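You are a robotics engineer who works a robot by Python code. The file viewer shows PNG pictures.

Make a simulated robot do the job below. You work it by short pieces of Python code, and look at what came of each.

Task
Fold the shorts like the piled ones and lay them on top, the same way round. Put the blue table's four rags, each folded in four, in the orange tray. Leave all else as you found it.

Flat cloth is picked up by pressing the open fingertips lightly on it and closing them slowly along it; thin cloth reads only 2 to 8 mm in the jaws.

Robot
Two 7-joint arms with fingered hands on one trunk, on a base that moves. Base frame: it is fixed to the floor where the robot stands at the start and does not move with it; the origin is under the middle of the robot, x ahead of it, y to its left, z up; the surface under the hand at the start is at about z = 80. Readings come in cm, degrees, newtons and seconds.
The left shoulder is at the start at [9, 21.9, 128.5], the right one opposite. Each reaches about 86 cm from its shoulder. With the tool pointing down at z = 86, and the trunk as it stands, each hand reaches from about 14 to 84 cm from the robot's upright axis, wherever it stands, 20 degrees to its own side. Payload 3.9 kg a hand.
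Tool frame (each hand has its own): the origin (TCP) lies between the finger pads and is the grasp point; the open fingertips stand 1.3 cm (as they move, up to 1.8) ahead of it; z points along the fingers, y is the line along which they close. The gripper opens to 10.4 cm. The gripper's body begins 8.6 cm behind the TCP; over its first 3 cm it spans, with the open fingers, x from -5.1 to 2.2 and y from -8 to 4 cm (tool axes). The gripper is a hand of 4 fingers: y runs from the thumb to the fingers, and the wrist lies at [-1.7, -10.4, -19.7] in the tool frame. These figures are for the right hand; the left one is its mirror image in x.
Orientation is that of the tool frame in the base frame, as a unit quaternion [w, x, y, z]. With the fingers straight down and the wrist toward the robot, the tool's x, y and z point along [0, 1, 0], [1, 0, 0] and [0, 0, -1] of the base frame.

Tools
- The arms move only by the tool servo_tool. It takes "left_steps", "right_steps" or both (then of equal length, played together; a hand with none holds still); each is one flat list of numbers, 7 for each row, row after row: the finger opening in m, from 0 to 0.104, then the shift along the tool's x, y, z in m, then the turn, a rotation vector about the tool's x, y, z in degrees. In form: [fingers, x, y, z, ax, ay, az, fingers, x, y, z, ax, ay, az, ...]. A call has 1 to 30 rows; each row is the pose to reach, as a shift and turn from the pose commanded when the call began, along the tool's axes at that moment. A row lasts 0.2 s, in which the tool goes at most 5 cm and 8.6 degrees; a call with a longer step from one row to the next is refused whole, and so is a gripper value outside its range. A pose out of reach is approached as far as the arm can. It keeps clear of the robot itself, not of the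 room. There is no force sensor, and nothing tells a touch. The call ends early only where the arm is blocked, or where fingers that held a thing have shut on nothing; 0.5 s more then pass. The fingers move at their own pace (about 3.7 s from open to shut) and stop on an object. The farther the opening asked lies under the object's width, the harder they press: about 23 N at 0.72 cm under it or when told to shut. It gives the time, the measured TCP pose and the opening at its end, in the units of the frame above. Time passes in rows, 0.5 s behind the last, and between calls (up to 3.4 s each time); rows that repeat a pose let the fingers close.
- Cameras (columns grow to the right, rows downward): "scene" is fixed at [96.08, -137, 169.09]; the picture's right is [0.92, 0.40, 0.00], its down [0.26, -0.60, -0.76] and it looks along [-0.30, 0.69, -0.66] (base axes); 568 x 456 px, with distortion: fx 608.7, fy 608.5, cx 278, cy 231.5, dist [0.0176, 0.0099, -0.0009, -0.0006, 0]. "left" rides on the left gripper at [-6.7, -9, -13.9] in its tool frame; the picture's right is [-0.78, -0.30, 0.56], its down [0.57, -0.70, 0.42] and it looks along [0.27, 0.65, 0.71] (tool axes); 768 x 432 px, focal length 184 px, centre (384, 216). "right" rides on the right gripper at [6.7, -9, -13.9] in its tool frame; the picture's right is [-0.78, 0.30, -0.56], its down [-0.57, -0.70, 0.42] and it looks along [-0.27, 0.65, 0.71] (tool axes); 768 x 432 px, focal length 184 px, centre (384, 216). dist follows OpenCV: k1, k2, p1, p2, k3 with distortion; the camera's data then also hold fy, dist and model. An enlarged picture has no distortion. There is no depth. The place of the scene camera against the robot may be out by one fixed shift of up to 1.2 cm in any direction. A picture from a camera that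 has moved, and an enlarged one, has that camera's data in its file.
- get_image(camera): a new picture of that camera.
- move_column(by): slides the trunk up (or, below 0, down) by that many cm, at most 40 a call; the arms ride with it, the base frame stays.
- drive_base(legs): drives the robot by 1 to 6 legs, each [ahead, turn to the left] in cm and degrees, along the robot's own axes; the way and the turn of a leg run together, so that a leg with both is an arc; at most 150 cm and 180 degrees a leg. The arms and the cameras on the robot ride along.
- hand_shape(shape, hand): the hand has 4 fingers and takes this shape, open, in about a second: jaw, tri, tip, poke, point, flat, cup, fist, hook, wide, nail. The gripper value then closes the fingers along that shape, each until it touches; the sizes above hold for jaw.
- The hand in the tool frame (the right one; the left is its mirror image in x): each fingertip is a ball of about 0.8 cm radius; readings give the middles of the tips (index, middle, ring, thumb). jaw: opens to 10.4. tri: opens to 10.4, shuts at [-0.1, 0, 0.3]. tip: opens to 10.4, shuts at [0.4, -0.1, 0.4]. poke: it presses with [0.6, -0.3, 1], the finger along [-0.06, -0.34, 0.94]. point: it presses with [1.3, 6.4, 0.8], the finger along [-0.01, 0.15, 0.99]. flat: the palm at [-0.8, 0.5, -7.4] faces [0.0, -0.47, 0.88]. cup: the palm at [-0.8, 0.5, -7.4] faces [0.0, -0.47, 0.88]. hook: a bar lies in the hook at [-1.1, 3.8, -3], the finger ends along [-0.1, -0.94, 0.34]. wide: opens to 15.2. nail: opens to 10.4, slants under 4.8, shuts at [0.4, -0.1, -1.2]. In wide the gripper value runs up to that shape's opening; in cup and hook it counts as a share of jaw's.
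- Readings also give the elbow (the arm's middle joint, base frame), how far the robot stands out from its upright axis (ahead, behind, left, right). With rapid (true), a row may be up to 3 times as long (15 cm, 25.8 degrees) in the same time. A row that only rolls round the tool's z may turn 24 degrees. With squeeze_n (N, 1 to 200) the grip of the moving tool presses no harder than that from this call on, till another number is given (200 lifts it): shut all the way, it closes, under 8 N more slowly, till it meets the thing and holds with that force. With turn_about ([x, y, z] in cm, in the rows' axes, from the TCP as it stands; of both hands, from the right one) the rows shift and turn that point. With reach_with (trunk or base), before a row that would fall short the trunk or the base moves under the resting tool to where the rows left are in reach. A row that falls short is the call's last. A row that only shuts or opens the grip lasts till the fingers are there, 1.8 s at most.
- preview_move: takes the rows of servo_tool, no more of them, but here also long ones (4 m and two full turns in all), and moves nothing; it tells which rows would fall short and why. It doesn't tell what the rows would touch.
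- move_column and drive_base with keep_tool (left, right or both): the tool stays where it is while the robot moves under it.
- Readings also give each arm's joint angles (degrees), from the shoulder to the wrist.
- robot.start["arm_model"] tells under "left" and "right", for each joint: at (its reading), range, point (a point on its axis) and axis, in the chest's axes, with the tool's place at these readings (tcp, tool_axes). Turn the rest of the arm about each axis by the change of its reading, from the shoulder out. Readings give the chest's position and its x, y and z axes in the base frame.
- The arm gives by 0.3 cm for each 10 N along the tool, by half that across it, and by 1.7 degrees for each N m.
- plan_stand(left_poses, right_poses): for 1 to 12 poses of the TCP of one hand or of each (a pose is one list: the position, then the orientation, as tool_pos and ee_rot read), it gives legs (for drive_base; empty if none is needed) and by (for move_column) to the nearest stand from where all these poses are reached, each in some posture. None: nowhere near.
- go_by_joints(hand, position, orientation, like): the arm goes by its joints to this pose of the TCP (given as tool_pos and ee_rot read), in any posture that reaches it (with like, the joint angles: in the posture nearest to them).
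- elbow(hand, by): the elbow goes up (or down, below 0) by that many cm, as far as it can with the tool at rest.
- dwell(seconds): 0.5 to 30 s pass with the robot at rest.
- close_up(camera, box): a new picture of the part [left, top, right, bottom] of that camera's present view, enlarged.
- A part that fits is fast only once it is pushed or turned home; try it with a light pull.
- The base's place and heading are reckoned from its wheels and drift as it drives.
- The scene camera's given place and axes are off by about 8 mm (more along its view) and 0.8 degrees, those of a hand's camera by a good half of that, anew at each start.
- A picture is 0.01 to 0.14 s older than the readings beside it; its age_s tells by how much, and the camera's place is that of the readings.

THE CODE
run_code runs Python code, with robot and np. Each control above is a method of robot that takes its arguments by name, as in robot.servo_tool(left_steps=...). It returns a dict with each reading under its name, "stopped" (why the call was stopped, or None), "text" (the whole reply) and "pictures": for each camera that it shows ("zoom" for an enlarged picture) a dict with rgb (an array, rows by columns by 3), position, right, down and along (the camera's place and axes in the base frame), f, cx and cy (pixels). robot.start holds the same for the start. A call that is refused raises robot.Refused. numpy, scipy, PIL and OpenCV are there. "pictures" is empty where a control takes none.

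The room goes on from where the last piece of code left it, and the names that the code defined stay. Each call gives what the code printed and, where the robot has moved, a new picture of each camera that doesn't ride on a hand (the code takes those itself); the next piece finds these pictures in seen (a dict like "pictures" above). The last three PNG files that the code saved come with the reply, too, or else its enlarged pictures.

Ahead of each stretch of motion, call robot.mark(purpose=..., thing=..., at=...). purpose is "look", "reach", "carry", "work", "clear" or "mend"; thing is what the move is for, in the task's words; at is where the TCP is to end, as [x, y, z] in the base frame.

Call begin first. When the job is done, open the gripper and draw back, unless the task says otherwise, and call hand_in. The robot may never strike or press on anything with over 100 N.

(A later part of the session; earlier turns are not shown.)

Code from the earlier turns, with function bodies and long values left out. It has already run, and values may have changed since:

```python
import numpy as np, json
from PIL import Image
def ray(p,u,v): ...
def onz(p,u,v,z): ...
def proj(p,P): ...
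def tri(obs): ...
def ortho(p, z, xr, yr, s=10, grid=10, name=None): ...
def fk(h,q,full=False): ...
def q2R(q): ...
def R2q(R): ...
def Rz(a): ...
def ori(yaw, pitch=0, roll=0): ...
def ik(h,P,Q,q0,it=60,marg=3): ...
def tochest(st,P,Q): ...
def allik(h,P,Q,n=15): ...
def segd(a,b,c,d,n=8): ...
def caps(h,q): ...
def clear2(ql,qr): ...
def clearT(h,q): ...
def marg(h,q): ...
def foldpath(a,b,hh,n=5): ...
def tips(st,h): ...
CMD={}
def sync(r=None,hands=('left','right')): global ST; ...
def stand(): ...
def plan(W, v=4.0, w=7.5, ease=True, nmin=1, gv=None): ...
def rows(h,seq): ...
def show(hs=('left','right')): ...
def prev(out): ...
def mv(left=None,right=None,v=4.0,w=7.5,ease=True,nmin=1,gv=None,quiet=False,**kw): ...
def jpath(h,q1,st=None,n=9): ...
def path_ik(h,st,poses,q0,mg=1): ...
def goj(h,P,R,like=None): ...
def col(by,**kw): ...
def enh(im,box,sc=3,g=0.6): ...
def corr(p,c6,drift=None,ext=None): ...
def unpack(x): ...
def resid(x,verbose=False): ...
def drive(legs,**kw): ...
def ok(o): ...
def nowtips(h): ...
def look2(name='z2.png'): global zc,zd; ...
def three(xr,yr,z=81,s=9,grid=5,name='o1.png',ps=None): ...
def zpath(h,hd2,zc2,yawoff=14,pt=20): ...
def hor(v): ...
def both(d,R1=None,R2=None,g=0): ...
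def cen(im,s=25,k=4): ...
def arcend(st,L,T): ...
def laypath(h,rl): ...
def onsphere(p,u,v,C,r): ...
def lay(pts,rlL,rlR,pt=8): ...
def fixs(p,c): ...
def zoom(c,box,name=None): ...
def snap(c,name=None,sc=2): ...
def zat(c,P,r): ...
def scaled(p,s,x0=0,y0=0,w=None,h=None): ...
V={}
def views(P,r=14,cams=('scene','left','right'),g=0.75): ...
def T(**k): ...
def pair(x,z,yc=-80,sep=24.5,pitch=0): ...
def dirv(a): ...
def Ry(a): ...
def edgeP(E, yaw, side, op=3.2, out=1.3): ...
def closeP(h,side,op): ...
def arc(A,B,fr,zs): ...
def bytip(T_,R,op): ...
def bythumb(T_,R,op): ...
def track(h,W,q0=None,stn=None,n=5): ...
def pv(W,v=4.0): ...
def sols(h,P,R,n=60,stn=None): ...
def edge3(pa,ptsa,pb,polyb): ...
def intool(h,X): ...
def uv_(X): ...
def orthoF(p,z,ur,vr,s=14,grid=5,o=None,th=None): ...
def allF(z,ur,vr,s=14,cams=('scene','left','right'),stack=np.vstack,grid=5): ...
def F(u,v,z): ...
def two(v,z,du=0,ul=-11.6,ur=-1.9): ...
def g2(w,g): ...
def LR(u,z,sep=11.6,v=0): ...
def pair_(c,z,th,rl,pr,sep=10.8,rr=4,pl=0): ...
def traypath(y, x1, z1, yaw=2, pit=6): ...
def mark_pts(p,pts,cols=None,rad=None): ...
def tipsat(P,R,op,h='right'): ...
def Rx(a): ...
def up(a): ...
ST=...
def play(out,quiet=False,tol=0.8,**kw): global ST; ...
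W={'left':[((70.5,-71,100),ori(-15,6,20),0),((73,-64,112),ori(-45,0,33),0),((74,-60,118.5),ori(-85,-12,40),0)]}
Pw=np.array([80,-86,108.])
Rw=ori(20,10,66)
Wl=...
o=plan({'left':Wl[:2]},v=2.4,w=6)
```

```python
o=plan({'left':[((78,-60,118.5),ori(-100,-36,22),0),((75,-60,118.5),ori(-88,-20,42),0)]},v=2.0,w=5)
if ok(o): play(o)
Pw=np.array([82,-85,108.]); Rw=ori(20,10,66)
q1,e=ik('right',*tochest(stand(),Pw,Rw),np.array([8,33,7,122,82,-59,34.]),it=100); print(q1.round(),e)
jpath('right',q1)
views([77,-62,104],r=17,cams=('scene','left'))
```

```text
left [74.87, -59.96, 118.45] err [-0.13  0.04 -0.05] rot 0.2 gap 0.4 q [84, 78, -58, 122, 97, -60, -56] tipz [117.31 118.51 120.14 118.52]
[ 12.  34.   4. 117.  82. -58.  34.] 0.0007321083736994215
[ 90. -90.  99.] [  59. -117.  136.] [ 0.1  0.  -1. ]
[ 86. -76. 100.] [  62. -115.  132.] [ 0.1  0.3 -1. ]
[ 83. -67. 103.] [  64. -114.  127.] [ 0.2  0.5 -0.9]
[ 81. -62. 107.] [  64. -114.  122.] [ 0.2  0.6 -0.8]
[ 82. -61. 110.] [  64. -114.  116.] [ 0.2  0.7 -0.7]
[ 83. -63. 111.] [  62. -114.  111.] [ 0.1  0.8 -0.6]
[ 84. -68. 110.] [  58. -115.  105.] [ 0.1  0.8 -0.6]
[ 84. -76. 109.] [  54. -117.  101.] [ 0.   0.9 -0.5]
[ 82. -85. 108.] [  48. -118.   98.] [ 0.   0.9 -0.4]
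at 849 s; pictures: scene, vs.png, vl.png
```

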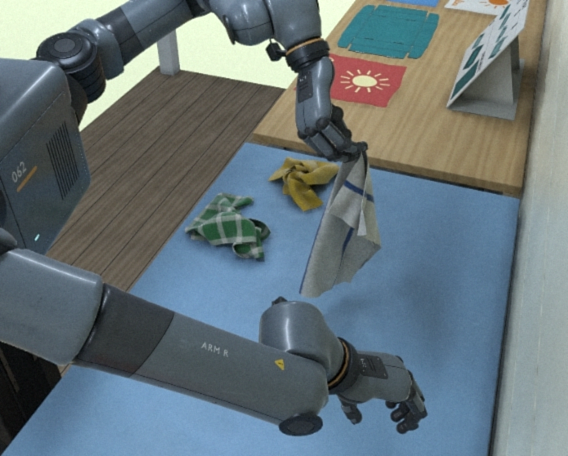

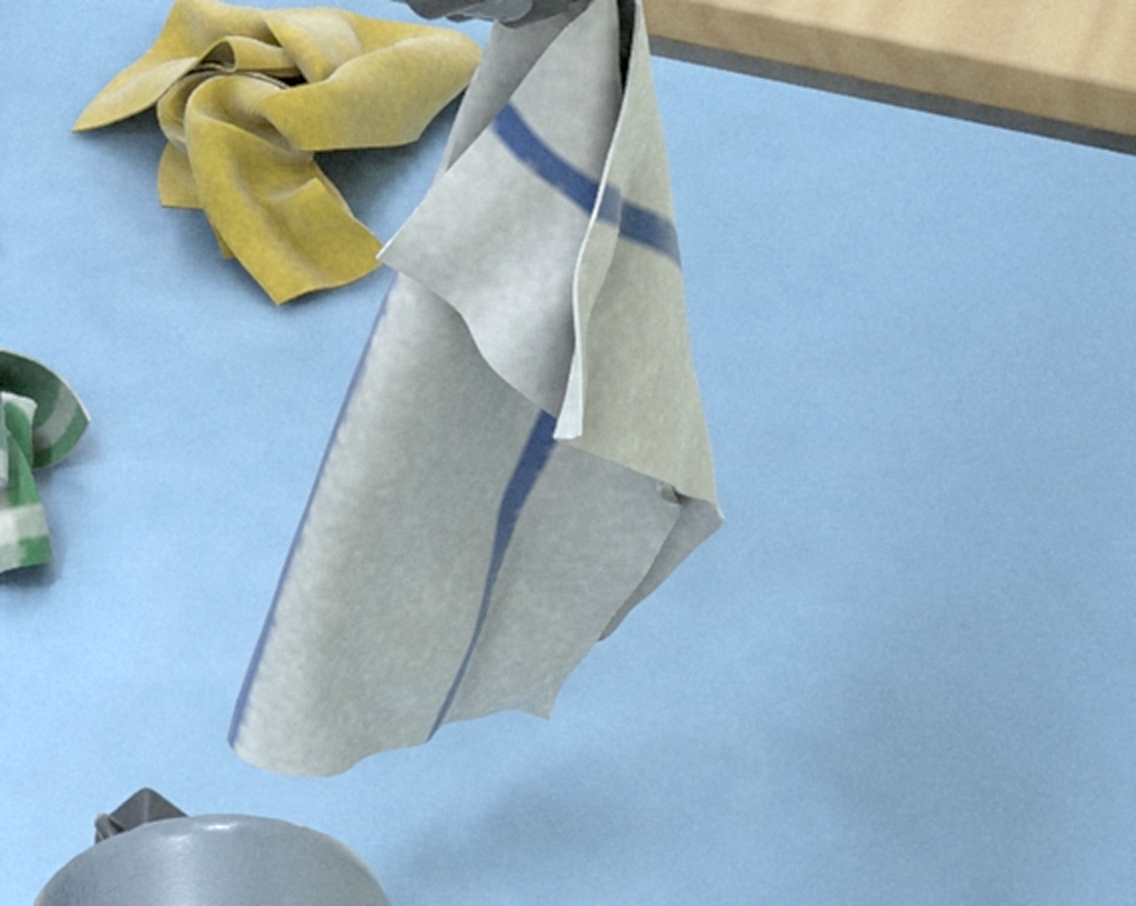

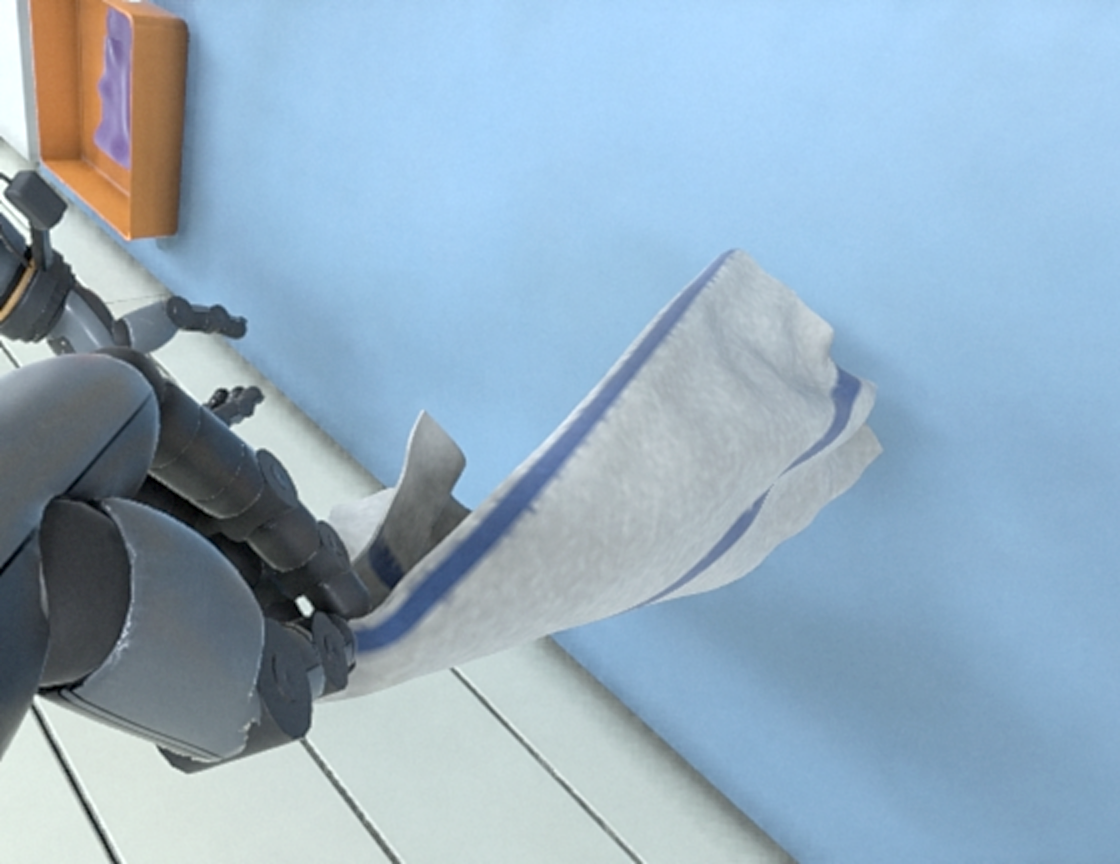

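```python
for P_,R_ in [((69.5,-84.5,81.7),ori(-135,-5,0)),((69.5,-84.5,81.7),ori(-115,-5,0))]:
    print([q.round().astype(int).tolist() for q in sols('right',np.array(P_),R_)])
Wt=[((69.5,-84.5,81.7),ori(-135,-5,0),0),((69.5,-86,92),ori(-130,0,0),0),((72,-95,103),ori(-100,0,0),0),((74,-120,104),ori(-60,0,0),0),((84,-137,93),ori(-45,0,0),0),((95.5,-148.5,84),ori(-45,12,0),0)]
sv=CMD['right']; CMD['right']=[np.array(Wt[0][0],float),Wt[0][1],0]
S=sols('right',np.array(Wt[0][0]),Wt[0][1])
for q0 in S[:4]:
    track('right',Wt,q0=q0); print()
CMD['right']=sv
```

```text
[[90, 37, -109, 96, 115, -79, -144], [60, 40, -75, 98, 90, -104, -139], [95, 33, -126, 77, -52, 75, 12], [87, 36, -114, 76, -64, 82, 16], [61, 38, -75, 75, -95, 104, 20], [72, 39, -91, 75, -82, 94, 20]]
[[87, 38, -106, 101, 102, -85, -154], [67, 40, -84, 101, 87, -103, -153], [98, 30, -127, 80, -60, 75, 1], [82, 37, -104, 79, -81, 90, 6], [63, 37, -77, 79, -102, 106, 6], [72, 38, -90, 79, -92, 98, 7]]
right [ 70. -84.  82.] [  77   41  -94   97  103  -90 -140] 0.0
right [ 70. -86.  92.] [  88   47  -93  103  115 -100 -143] 0.0
right [ 72. -95. 103.] [  97   68  -90  124  106 -112 -169] 0.9
right [  74. -120.  104.] [ 114   79 -144  141   60 -106 -169] 16.7
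right [  84. -137.   93.] [ -44  124    0   78  -84   31 -116] 19.4
right [  96. -148.   84.] [ -63  130  -10   74   -7  -11 -169] 13.7

right [ 70. -84.  82.] [  76   41  -92   97  102  -91 -140] 0.0
right [ 70. -86.  92.] [  88   47  -93  103  115 -100 -143] 0.0
right [ 72. -95. 103.] [  97   68  -90  124  106 -112 -169] 0.9
right [  74. -120.  104.] [ 114   79 -144  141   60 -106 -169] 16.7
right [  84. -137.   93.] [ -44  124    0   78  -84   31 -116] 19.4
right [  96. -148.   84.] [ -63  130  -10   74   -7  -11 -169] 13.7

right [ 70. -84.  82.] [  81   38 -104   75  -71   87   18] 0.0
right [ 70. -86.  92.] [  93   44 -107   83  -64   97   14] 0.0
right [ 72. -95. 103.] [ 112   64 -114  101  -75  103  -16] 0.0
right [  74. -120.  104.] [  90  121  -93  122 -112   86  -83] 0.0
right [  84. -137.   93.] [  56  110  -86   83 -103   42 -116] 0.0
right [  96. -148.   84.] [  42   70  -74   19  -85   23 -150] 0.0

right [ 70. -84.  82.] [  78   39 -101   75  -75   89   19] 0.0
right [ 70. -86.  92.] [  93   44 -107   83  -64   97   14] 0.0
right [ 72. -95. 103.] [ 112   64 -114  101  -75  103  -16] 0.0
right [  74. -120.  104.] [  90  121  -93  122 -112   86  -83] 0.0
right [  84. -137.   93.] [  56  110  -86   83 -103   42 -116] 0.0
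right [  96. -148.   84.] [  42   70  -74   19  -85   23 -150] 0.0
at 849 s; pictures: none, as the robot has not moved
```

```python
robot.mark(purpose='reach',thing='white rag',at=[79,-84,107])
W={'left':[((75,-59,118.5),ori(-72,-6,50),0)],'right':[((80,-84,107),ori(20,8,66),5.0)]}
track('right',W['right'])
o=plan(W,v=2.4,w=5)
if ok(o): play(o)
views([77,-62,106],r=13,cams=('scene','left','right'))
```

```text
right [ 80. -84. 107.] [ 49  91 -72 120  40  15 108] 0.0
left [74.91, -59.0, 118.43] err [-0.09  0.   -0.07] rot 0.1 gap 0.4 q [76, 86, -58, 132, 76, -44, -30] tipz [117.46 118.89 120.65 118.5 ]
right [79.94, -84.05, 106.99] err [-0.06 -0.05 -0.01] rot 0.3 gap 4.88 q [39, 88, -62, 118, 25, 14, 120] tipz [108.22 106.21 104.5  106.37]
at 853 s; pictures: scene, vs.png, vl.png, vr.png
```

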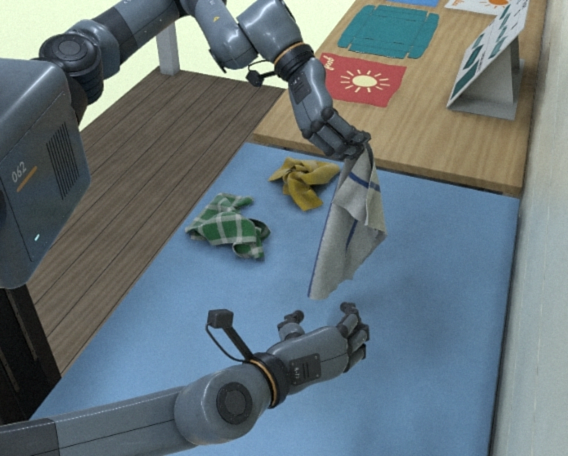

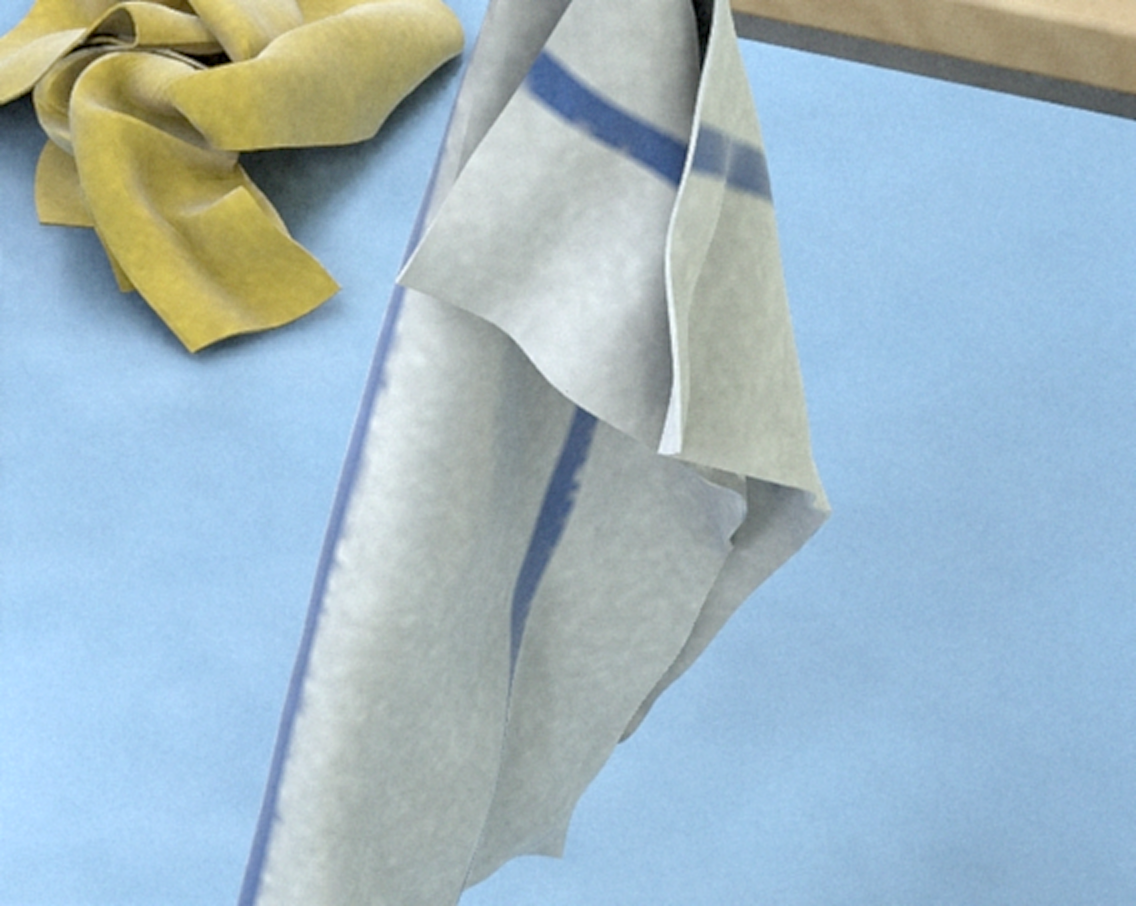

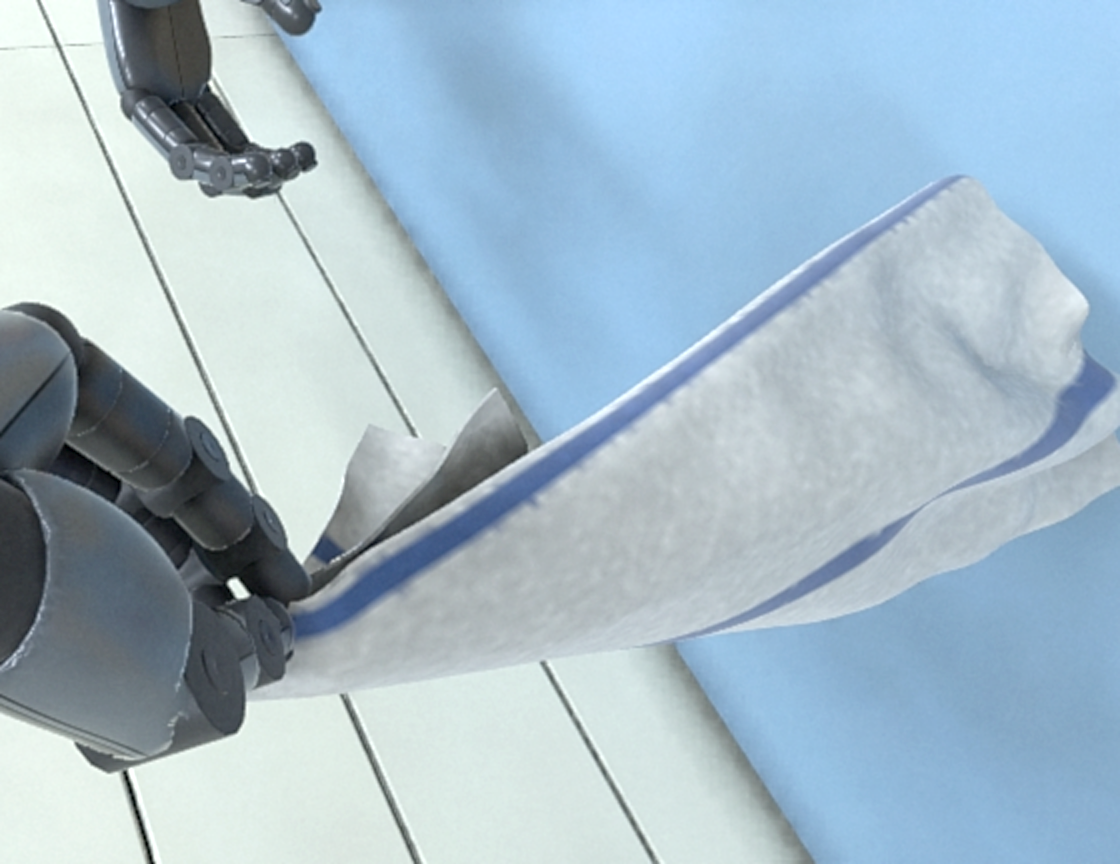

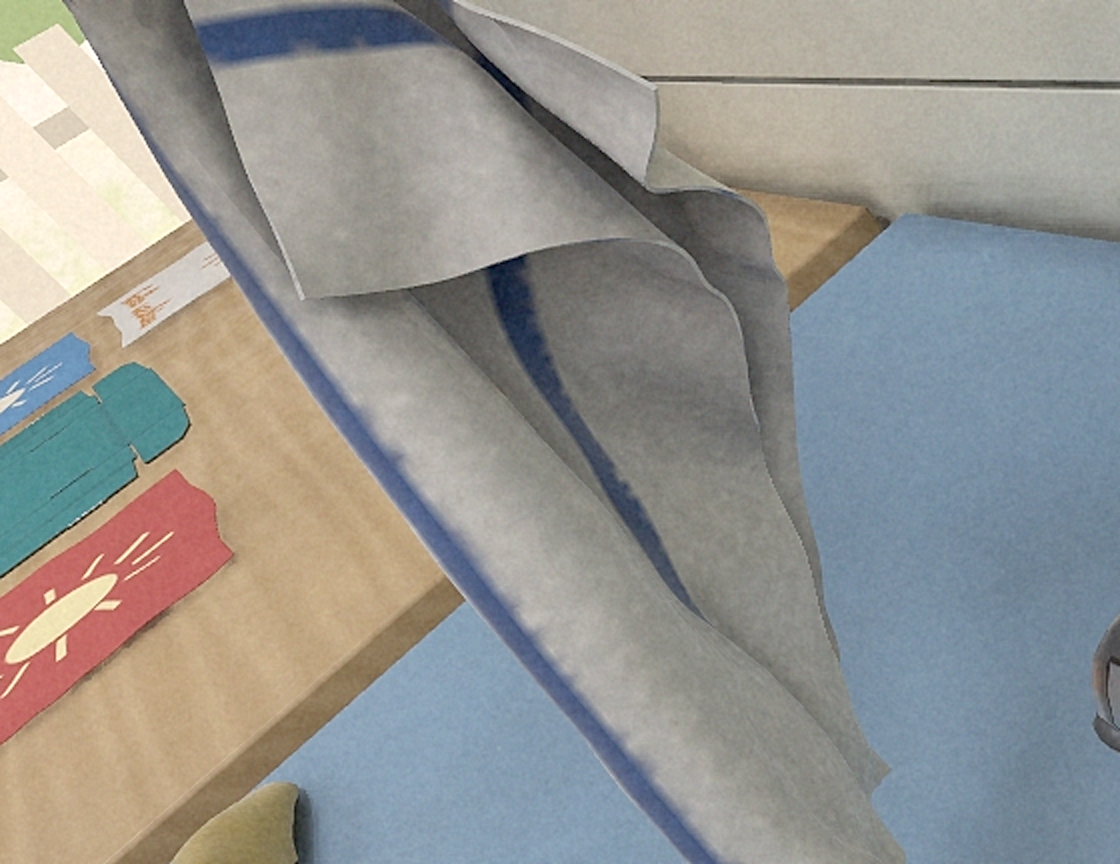

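```python
print('inner corner'); T(s=(398,282),r=(302,298),l=(497,388))
print('inner stripe'); T(s=(536,70),r=(205,45))
print('inner long'); T(s=(560,390),r=(600,240))
print('outer corner'); T(s=(678,452),r=(657,88),l=(369,425))
print('outer long'); T(s=(660,452),r=(647,188))
print('outer stripe'); T(s=(692,140),l=(322,545))
T(s=(830,512),r=(768,215))
print(CMD['left'][0])
```

```text
inner corner
[ 73.7 -63.3 110. ] [0.09 0.26 0.19]
inner stripe
[ 75.7 -61.4 114.7] [0.03 0.03]
inner long
[ 78.1 -64.1 108.2] [0.64 0.64]
outer corner
[ 80.8 -66.4 110. ] [0.08 0.22 0.19]
outer long
[ 80.  -64.4 108.1] [0.06 0.06]
outer stripe
[ 79.3 -62.  114.2] [0.1 0.1]
[ 82.8 -60.3 104.5] [0.26 0.26]
[ 75.  -59.  118.5]
at 853 s; pictures: none, as the robot has not moved
```

```python
W={'left':[((76,-59,119),ori(-90,-22,5),0)]}
o=plan(W,v=2.4,w=5)
if ok(o): play(o)
views([77,-61,107],r=11,cams=('scene','right'))
```

```text
left [75.88, -58.98, 118.97] err [-0.12  0.02 -0.03] rot 0.2 gap 0.36 q [96, 54, -63, 85, 114, -94, -52] tipz [118.15 118.33 119.01 119.12]
at 857 s; pictures: scene, vs.png, vr.png
```

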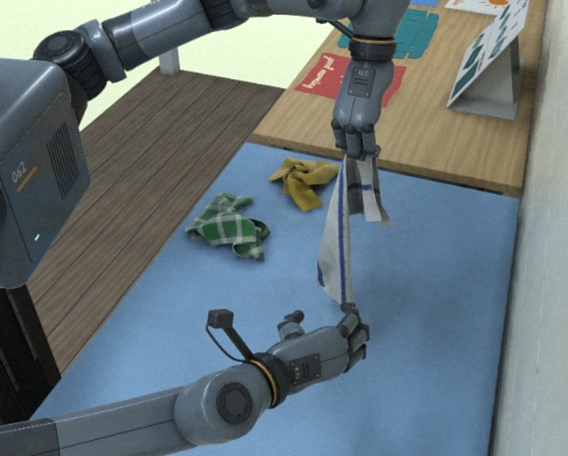

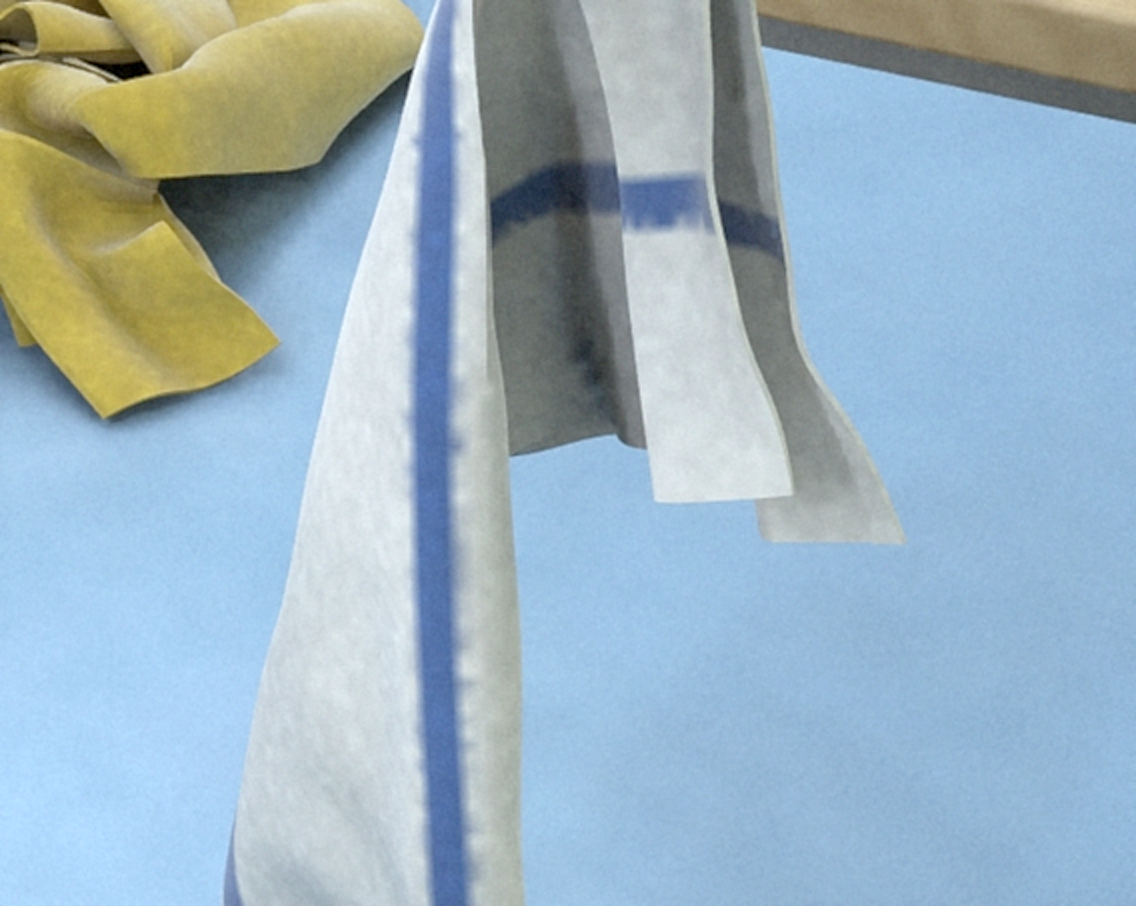

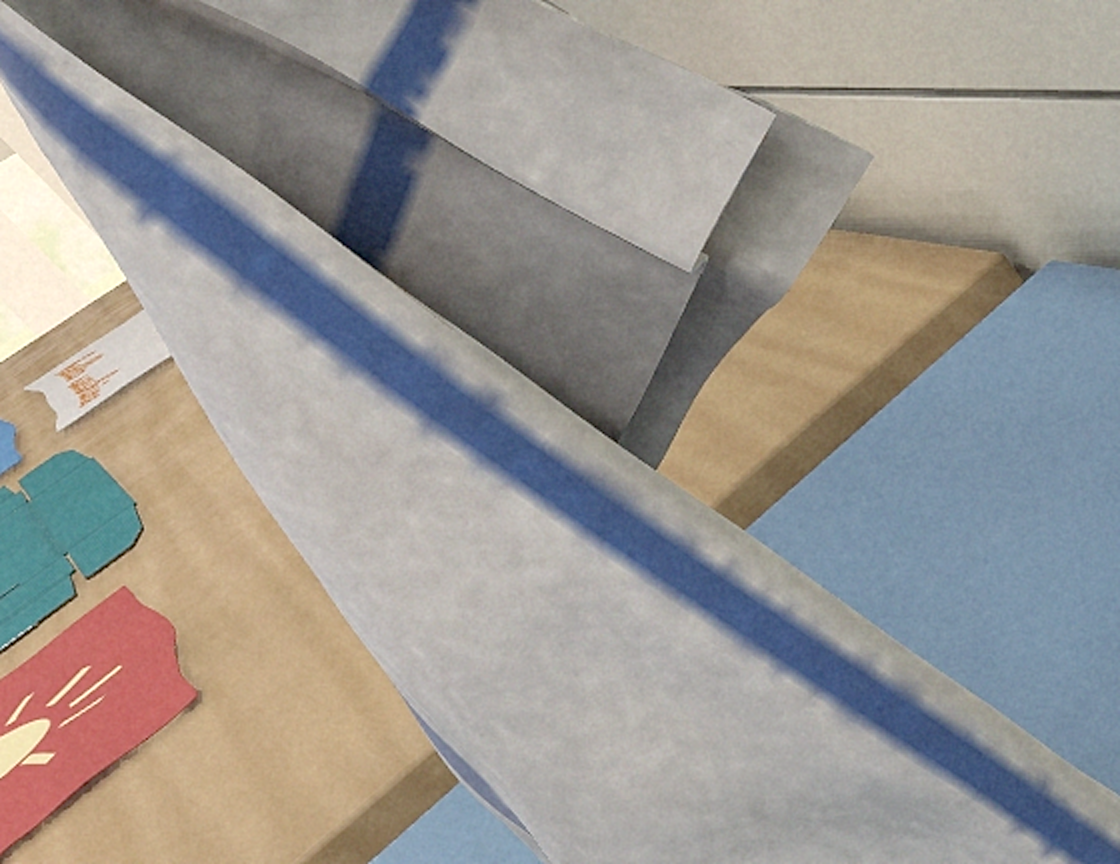

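```python
print('inner corner'); T(s=(792,494),r=(775,114))
print('inner bend'); T(s=(655,501),r=(692,271))
print('inner stripe bend'); T(s=(622,205),r=(393,108))
print('outer corner'); T(s=(905,542),r=(873,156))
print('outer bend'); T(s=(760,540),r=(795,285))
print('B edge'); T(s=(445,445),r=(490,403))
for X,e in edge3(V['s'],[(712,200),(745,330),(775,410)],V['r'],[(540,0),(650,52),(727,88),(775,114)]): print(X.round(1),round(e,2))
```

```text
inner corner
[ 82.  -63.3 108.9] [0.02 0.02]
inner bend
[ 79.4 -62.6 107.4] [0.02 0.02]
inner stripe bend
[ 77.7 -60.5 112.1] [0.01 0.01]
outer corner
[ 83.7 -60.9 106.6] [0.05 0.05]
outer bend
[ 81.  -60.7 105.5] [0.02 0.02]
B edge
[ 75.6 -63.2 107.9] [0.03 0.03]
[ 80.  -61.2 112.7] 0.63
[ 80.7 -62.7 111.7] 0.0
[ 81.4 -62.8 110.2] 0.0
at 857 s; pictures: none, as the robot has not moved
```

```python
Rp=ori(52,-15,68); Fp=np.array([79.9,-62.5,109.8]); op=5.6
ci=np.array([82,-63.3,108.9]); co=np.array([83.7,-60.9,106.6])
Po=Fp+(op/2-0.6)*Rp[:,1]
for X in [ci,(80.7,-62.7,111.7),(79.4,-62.6,107.4),(77.7,-60.5,112.1),co,(81,-60.7,105.5),co+3*np.array([-.38,.1,.92])]: print(((np.array(X)-Po)@Rp).round(1))
W={'right':[((86,-73,110),ori(40,-6,67),op),(Po-5.5*Rp[:,2],Rp,op)]}
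track('right',W['right']+[(Po,Rp,op)])
pv({'right':W['right']+[(Po,Rp,op),(Fp,Rp,0)]})
robot.mark(purpose='reach',thing='white rag',at=Fp.tolist())
o=plan(W,v=2.6,w=6)
if ok(o):
    play(o)
    z=zat('right',Fp,7)
    pts=[ci,co]+list(tipsat(Po,Rp,op))+[Fp]
    im=mark_pts(z,pts,[(255,0,0)]*2+[(0,200,0)]*4+[(255,0,255)],[.15,.15,.8,.8,.8,.8,.15])
    Image.fromarray((255*(im/255.)**0.7).astype(np.uint8)).save('z1.png')
```

```text
[-1.5 -1.3 -1.7]
[ 1.5 -2.4 -1.4]
[-2.1 -2.   1.2]
[ 3.2 -2.6  1.9]
[-2.8  2.1 -1.1]
[-3.3  0.9  1.6]
[ 0.   0.9 -1. ]
right [ 86. -73. 110.] [  92   59 -114   75   21   47  150] 0.0
right [ 86. -64. 111.] [  93   30 -119   37   20   70  167] 0.0
right [ 81. -61. 109.] [  96   35 -119   56   22   57  163] 0.0
every row is in reach
right fingertips at the last pose, as now bent (base frame): [[81.3, -59.4, 109.8], [81.6, -60.3, 107.9], [82.2, -61.4, 106.2], [77.6, -64.9, 110.6]]
right [85.51, -63.49, 111.25] err [-0.05  0.05  0.03] rot 0.2 gap 5.48 q [89, 30, -109, 34, 10, 71, 170] tipz [111.08 109.19 107.33 112.06]
at 860 s; pictures: scene, z1.png
```

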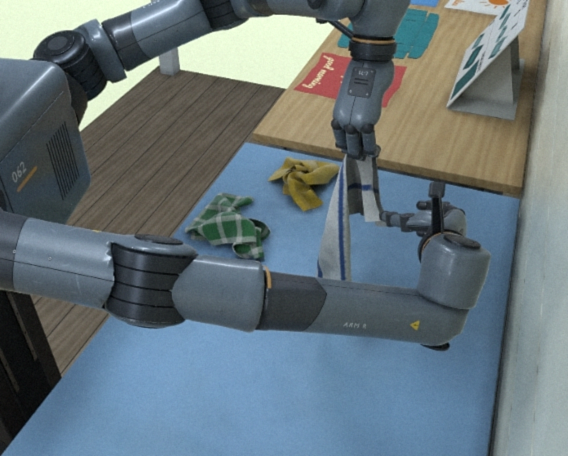

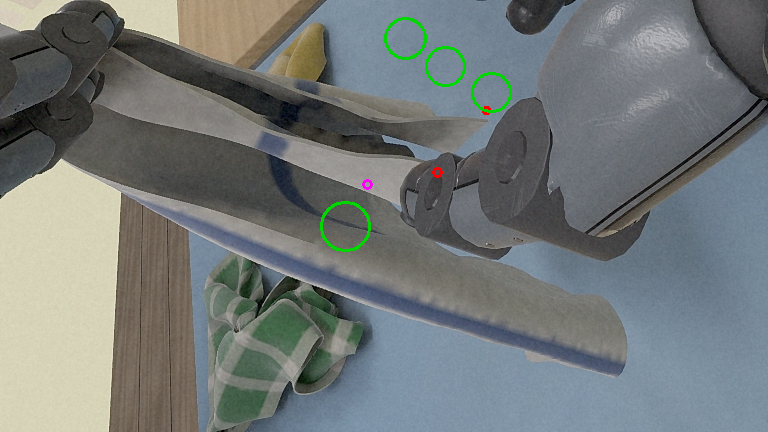

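```python
d=0.35*Rp[:,2]
mv(right=[(Po+d,Rp,op)],v=1.4,quiet=True)
mv(right=[(Fp+d+0.2*Rp[:,1],None,0),(None,None,0)],v=0.3,gv=0.55,ease=False)
views(Fp,r=7,cams=('scene','right'))
```

```text
right [79.7, -62.1, 109.61] err [-0.04  0.07 -0.01] rot 0.2 gap 0.48 q [90, 41, -104, 62, 5, 54, 169] tipz [109.96 108.3  106.79 109.83]
at 866 s; pictures: scene, vs.png, vr.png
```

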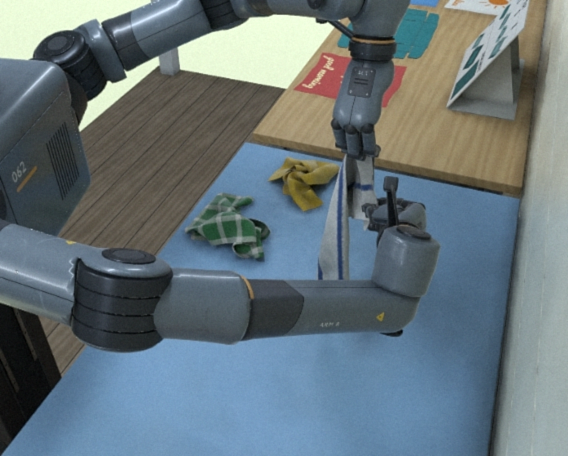

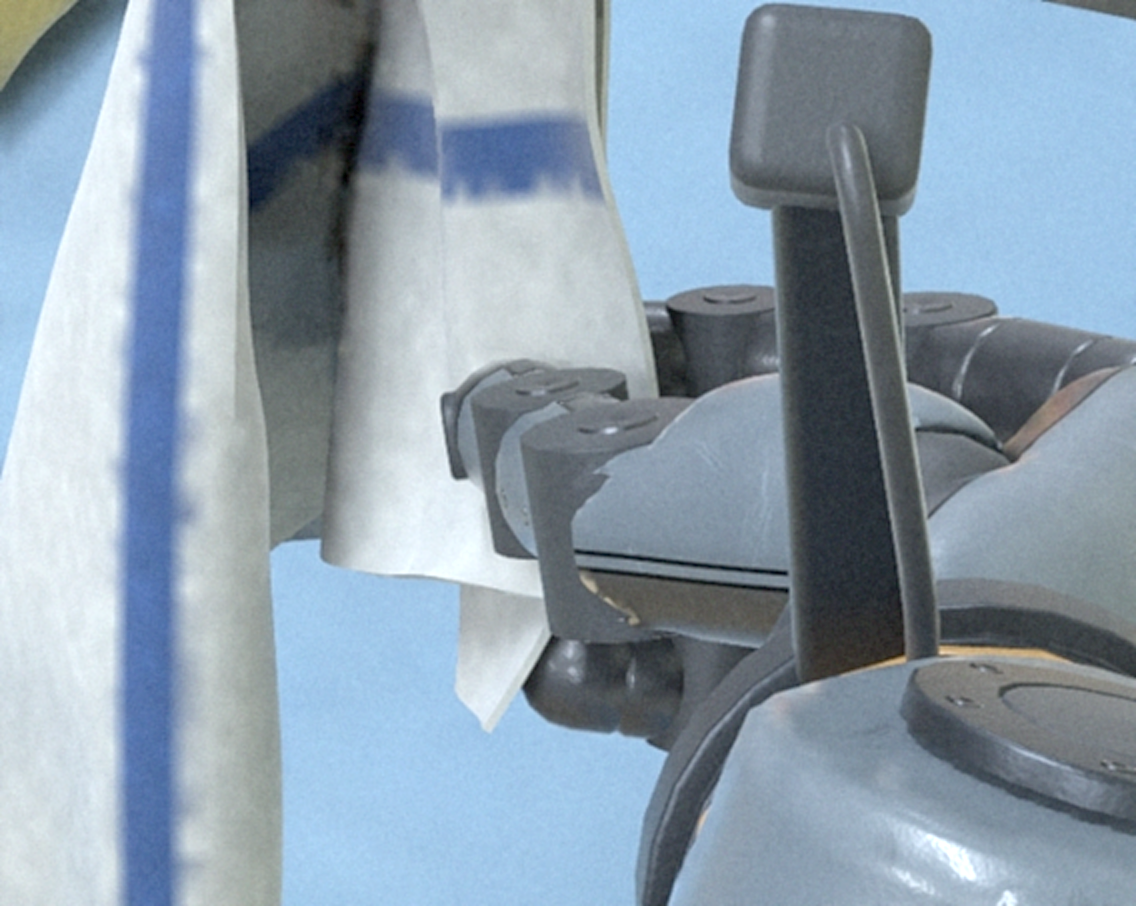

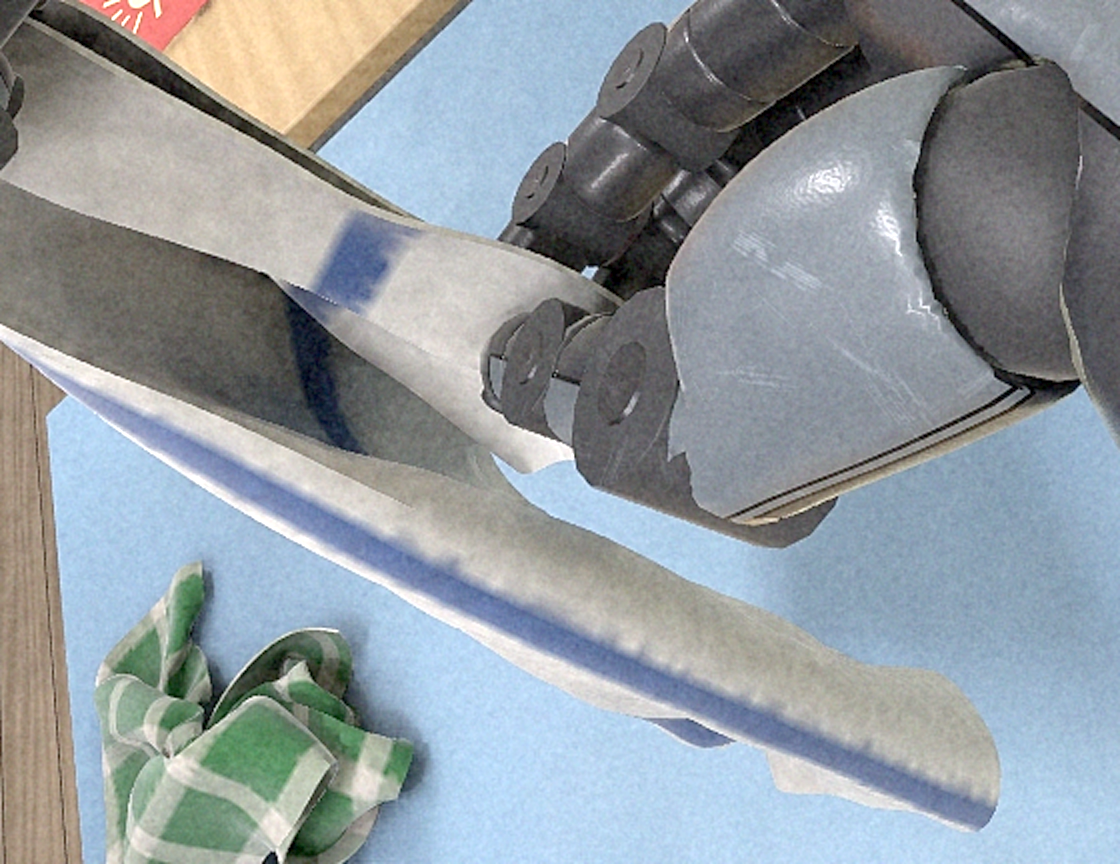

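```python
def unit(v): v=np.array(v,float); return v/np.linalg.norm(v)
Ls=[np.array(p,float) for p in [(74.5,-57.5,116.8),(73,-56,114.5),(71.6,-55,112.8)]]
ds=[unit((0.72,-0.2,-0.66)),unit((0.93,-0.08,-0.35)),unit((1,0,0))]
W={'left':[(Ls[0],ori(-83,-15,18),0),(Ls[1],ori(-75,-7,32),0),(Ls[2],ori(-68,0,45),0)],
   'right':[(Ls[0]+10.2*ds[0],ori(65,-3,46),0),(Ls[1]+10.2*ds[1],ori(78,9,24),0),(Ls[2]+10.2*ds[2],ori(90,20,4),0)]}
robot.mark(purpose='work',thing='white rag',at=W['right'][-1][0].tolist())
o=plan(W,v=2.0,w=5)
print(len(o['left']),[round(float(np.linalg.norm(a[0]-b[0])),1) for a,b in zip(o['left'],o['right'])])
if ok(o):
    play(o)
    views([77,-55,100],r=18,cams=('scene','left','right'))
```

```text
19 [10.5, 10.5, 10.4, 10.3, 10.3, 10.3, 10.2, 10.2, 10.1, 10.1, 10.1, 10.2, 10.2, 10.2, 10.2, 10.2, 10.2, 10.2, 10.2]
left [71.49, -54.99, 112.72] err [-0.11  0.01 -0.08] rot 0.3 gap 0.4 q [65, 98, -58, 138, 77, -31, -28] tipz [111.86 113.2  114.82 112.78]
right [81.72, -55.01, 112.83] err [-0.08 -0.01  0.03] rot 0.2 gap 0.2 q [98, 33, -98, 55, -15, 43, 116] tipz [112.8  112.7  112.78 112.54]
at 872 s; pictures: scene, vs.png, vl.png, vr.png
```

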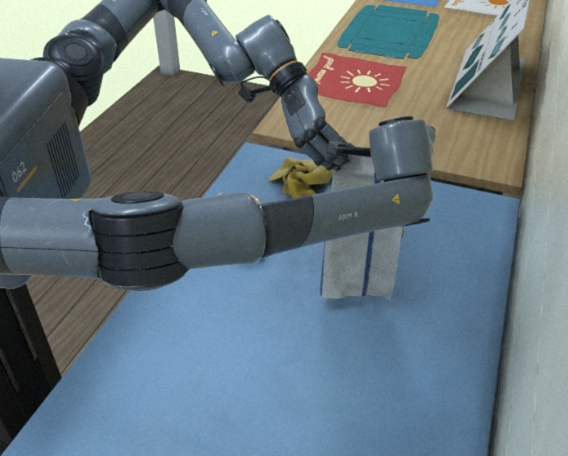

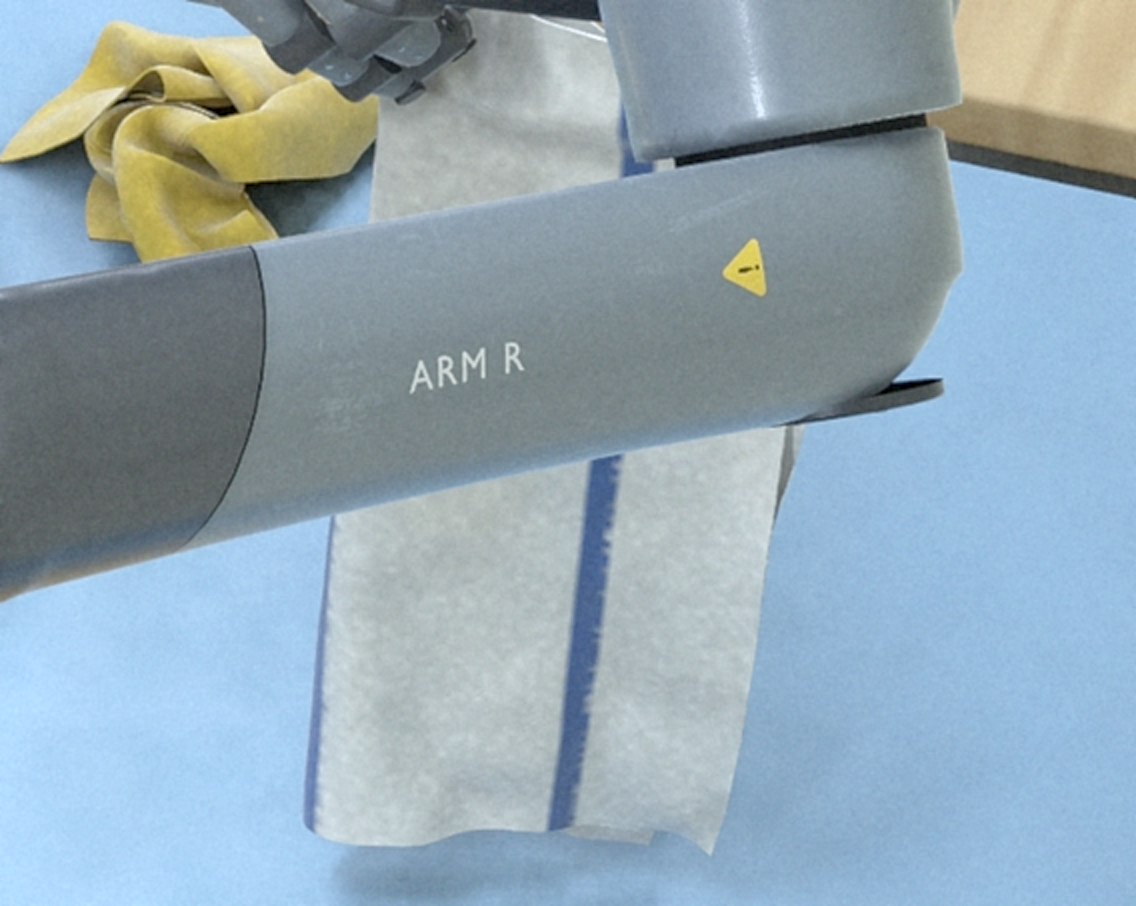

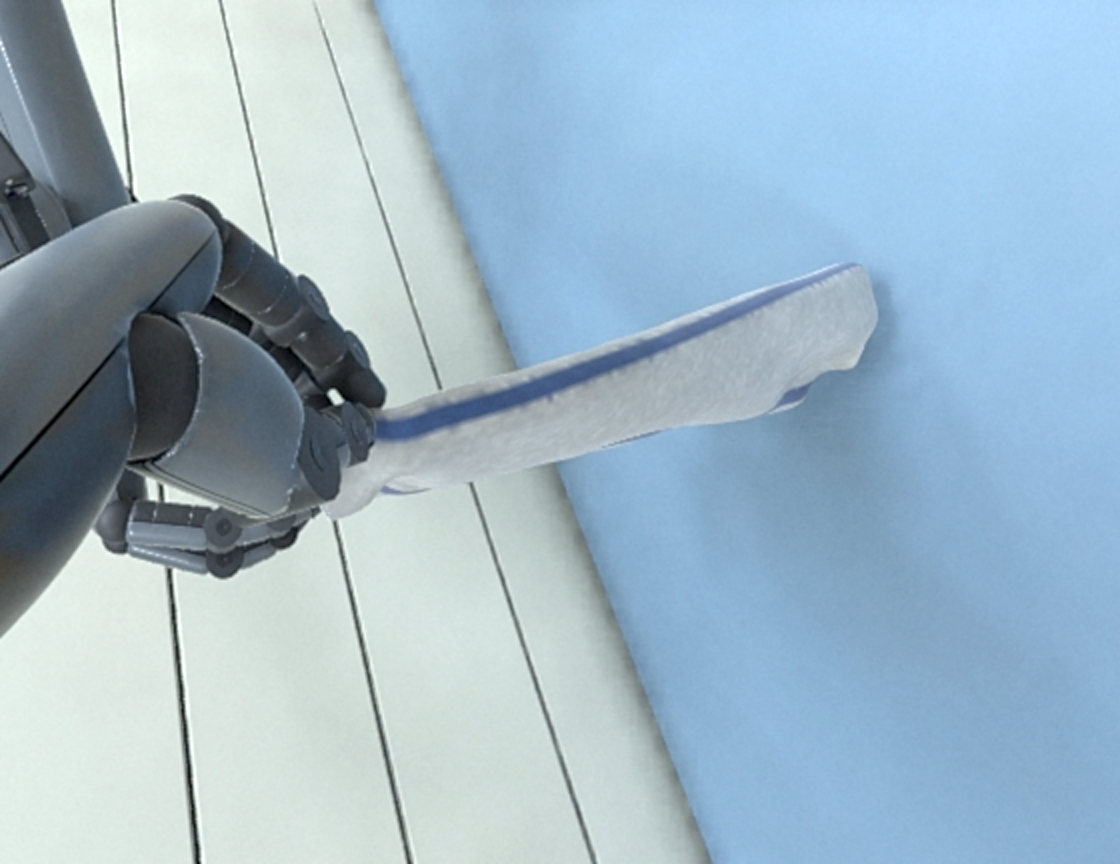

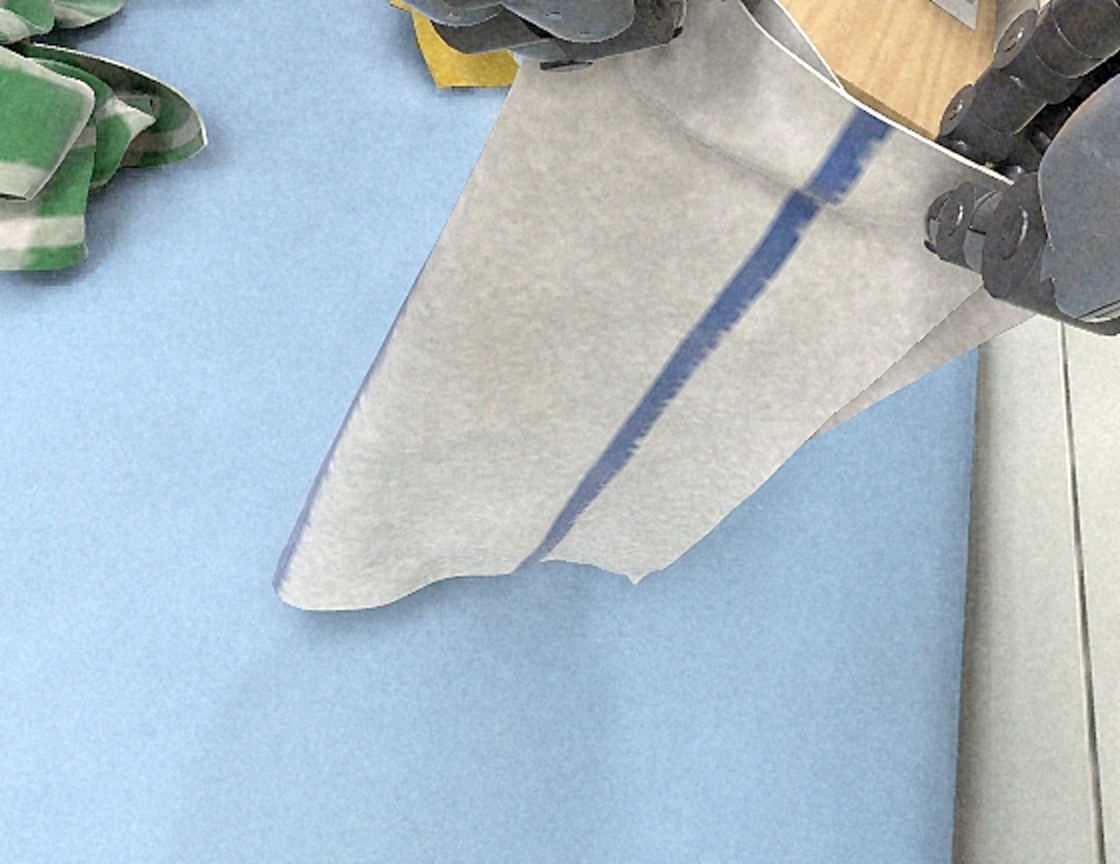

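```python
za=zat('left',CMD['right'][0],6); zb=zat('right',CMD['right'][0]+[-1,0,-1],6)
for z,n in ((za,'z1.png'),(zb,'z2.png')):
    Image.fromarray((255*(z['rgb']/255.)**0.7).astype(np.uint8)).save(n)
print(ST['right_fingertips'],ST['left_fingertips'])
T(s=(308,826),r=(275,585),l=(860,264)); T(s=(711,854),r=(637,583)); T(s=(560,828),r=(527,568))
```

```text
[[0.82, 0.9, 0.41], [-1.13, 0.91, 0.39], [-2.97, 0.3, -0.04], [-0.04, -0.46, 0.14]] [[-0.8, 1.26, 0.41], [1.07, 0.98, 0.39], [2.99, 0.5, 0.02], [-0.04, 0.02, -0.12]]
[ 71.2 -58.7  83.3] [0.25 0.26 0.12]
[ 83.9 -53.7  82.2] [0.09 0.09]
[ 78.9 -54.9  82.6] [0.12 0.12]
at 872 s; pictures: z1.png, z2.png
```

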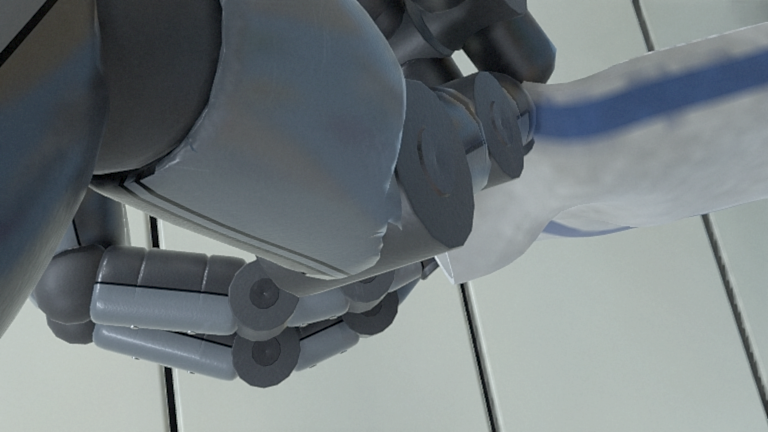

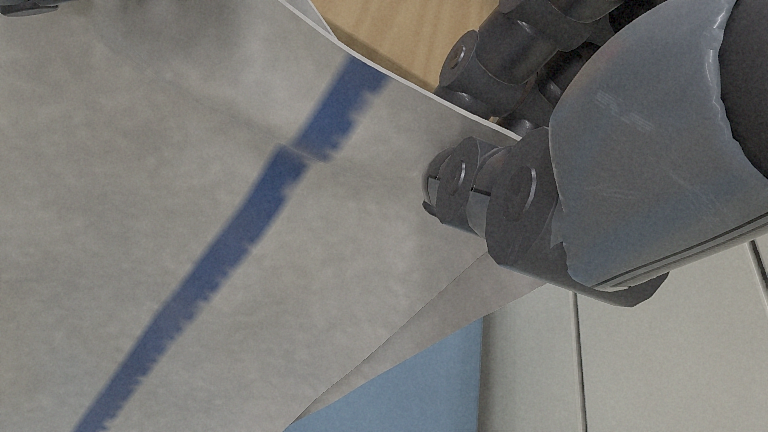

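```python
xl,xr=71.6,81.8
RL=ori(-68,0,45)
leg=[(-62,112.5,0,20),(-75,107.8,8,22),(-87,99.3,16,22),(-98,89.8,20,18)]
W={'left':[((xl,y,z),Rx(a)@RL,0) for y,z,a,p in leg],'right':[((xr,y,z),ori(90,p,4),0) for y,z,a,p in leg]}
robot.mark(purpose='work',thing='white rag',at=[xr,-98,89.8])
o=plan(W,v=2.0,w=5)
if ok(o):
    play(o)
    ims=[ortho(snap(c),80.6,(64,92),(-100,-66),s=20,grid=2) for c in ('scene','left')]
    Image.fromarray(np.hstack(ims[:2])).save('o1.png')
    views([78,-88,84],r=14,cams=('left','right'))
```

```text
left [71.61, -98.06, 89.78] err [ 0.01 -0.06 -0.02] rot 0.4 gap 0.4 q [75, -1, -96, 91, 18, -75, 17] tipz [88.59 90.06 91.88 89.89]
right [81.8, -97.96, 89.85] err [0.   0.04 0.05] rot 0.2 gap 0.2 q [58, 80, -93, 80, -10, 55, 70] tipz [89.79 89.69 89.79 89.57]
at 878 s; pictures: scene, o1.png, vl.png, vr.png
```

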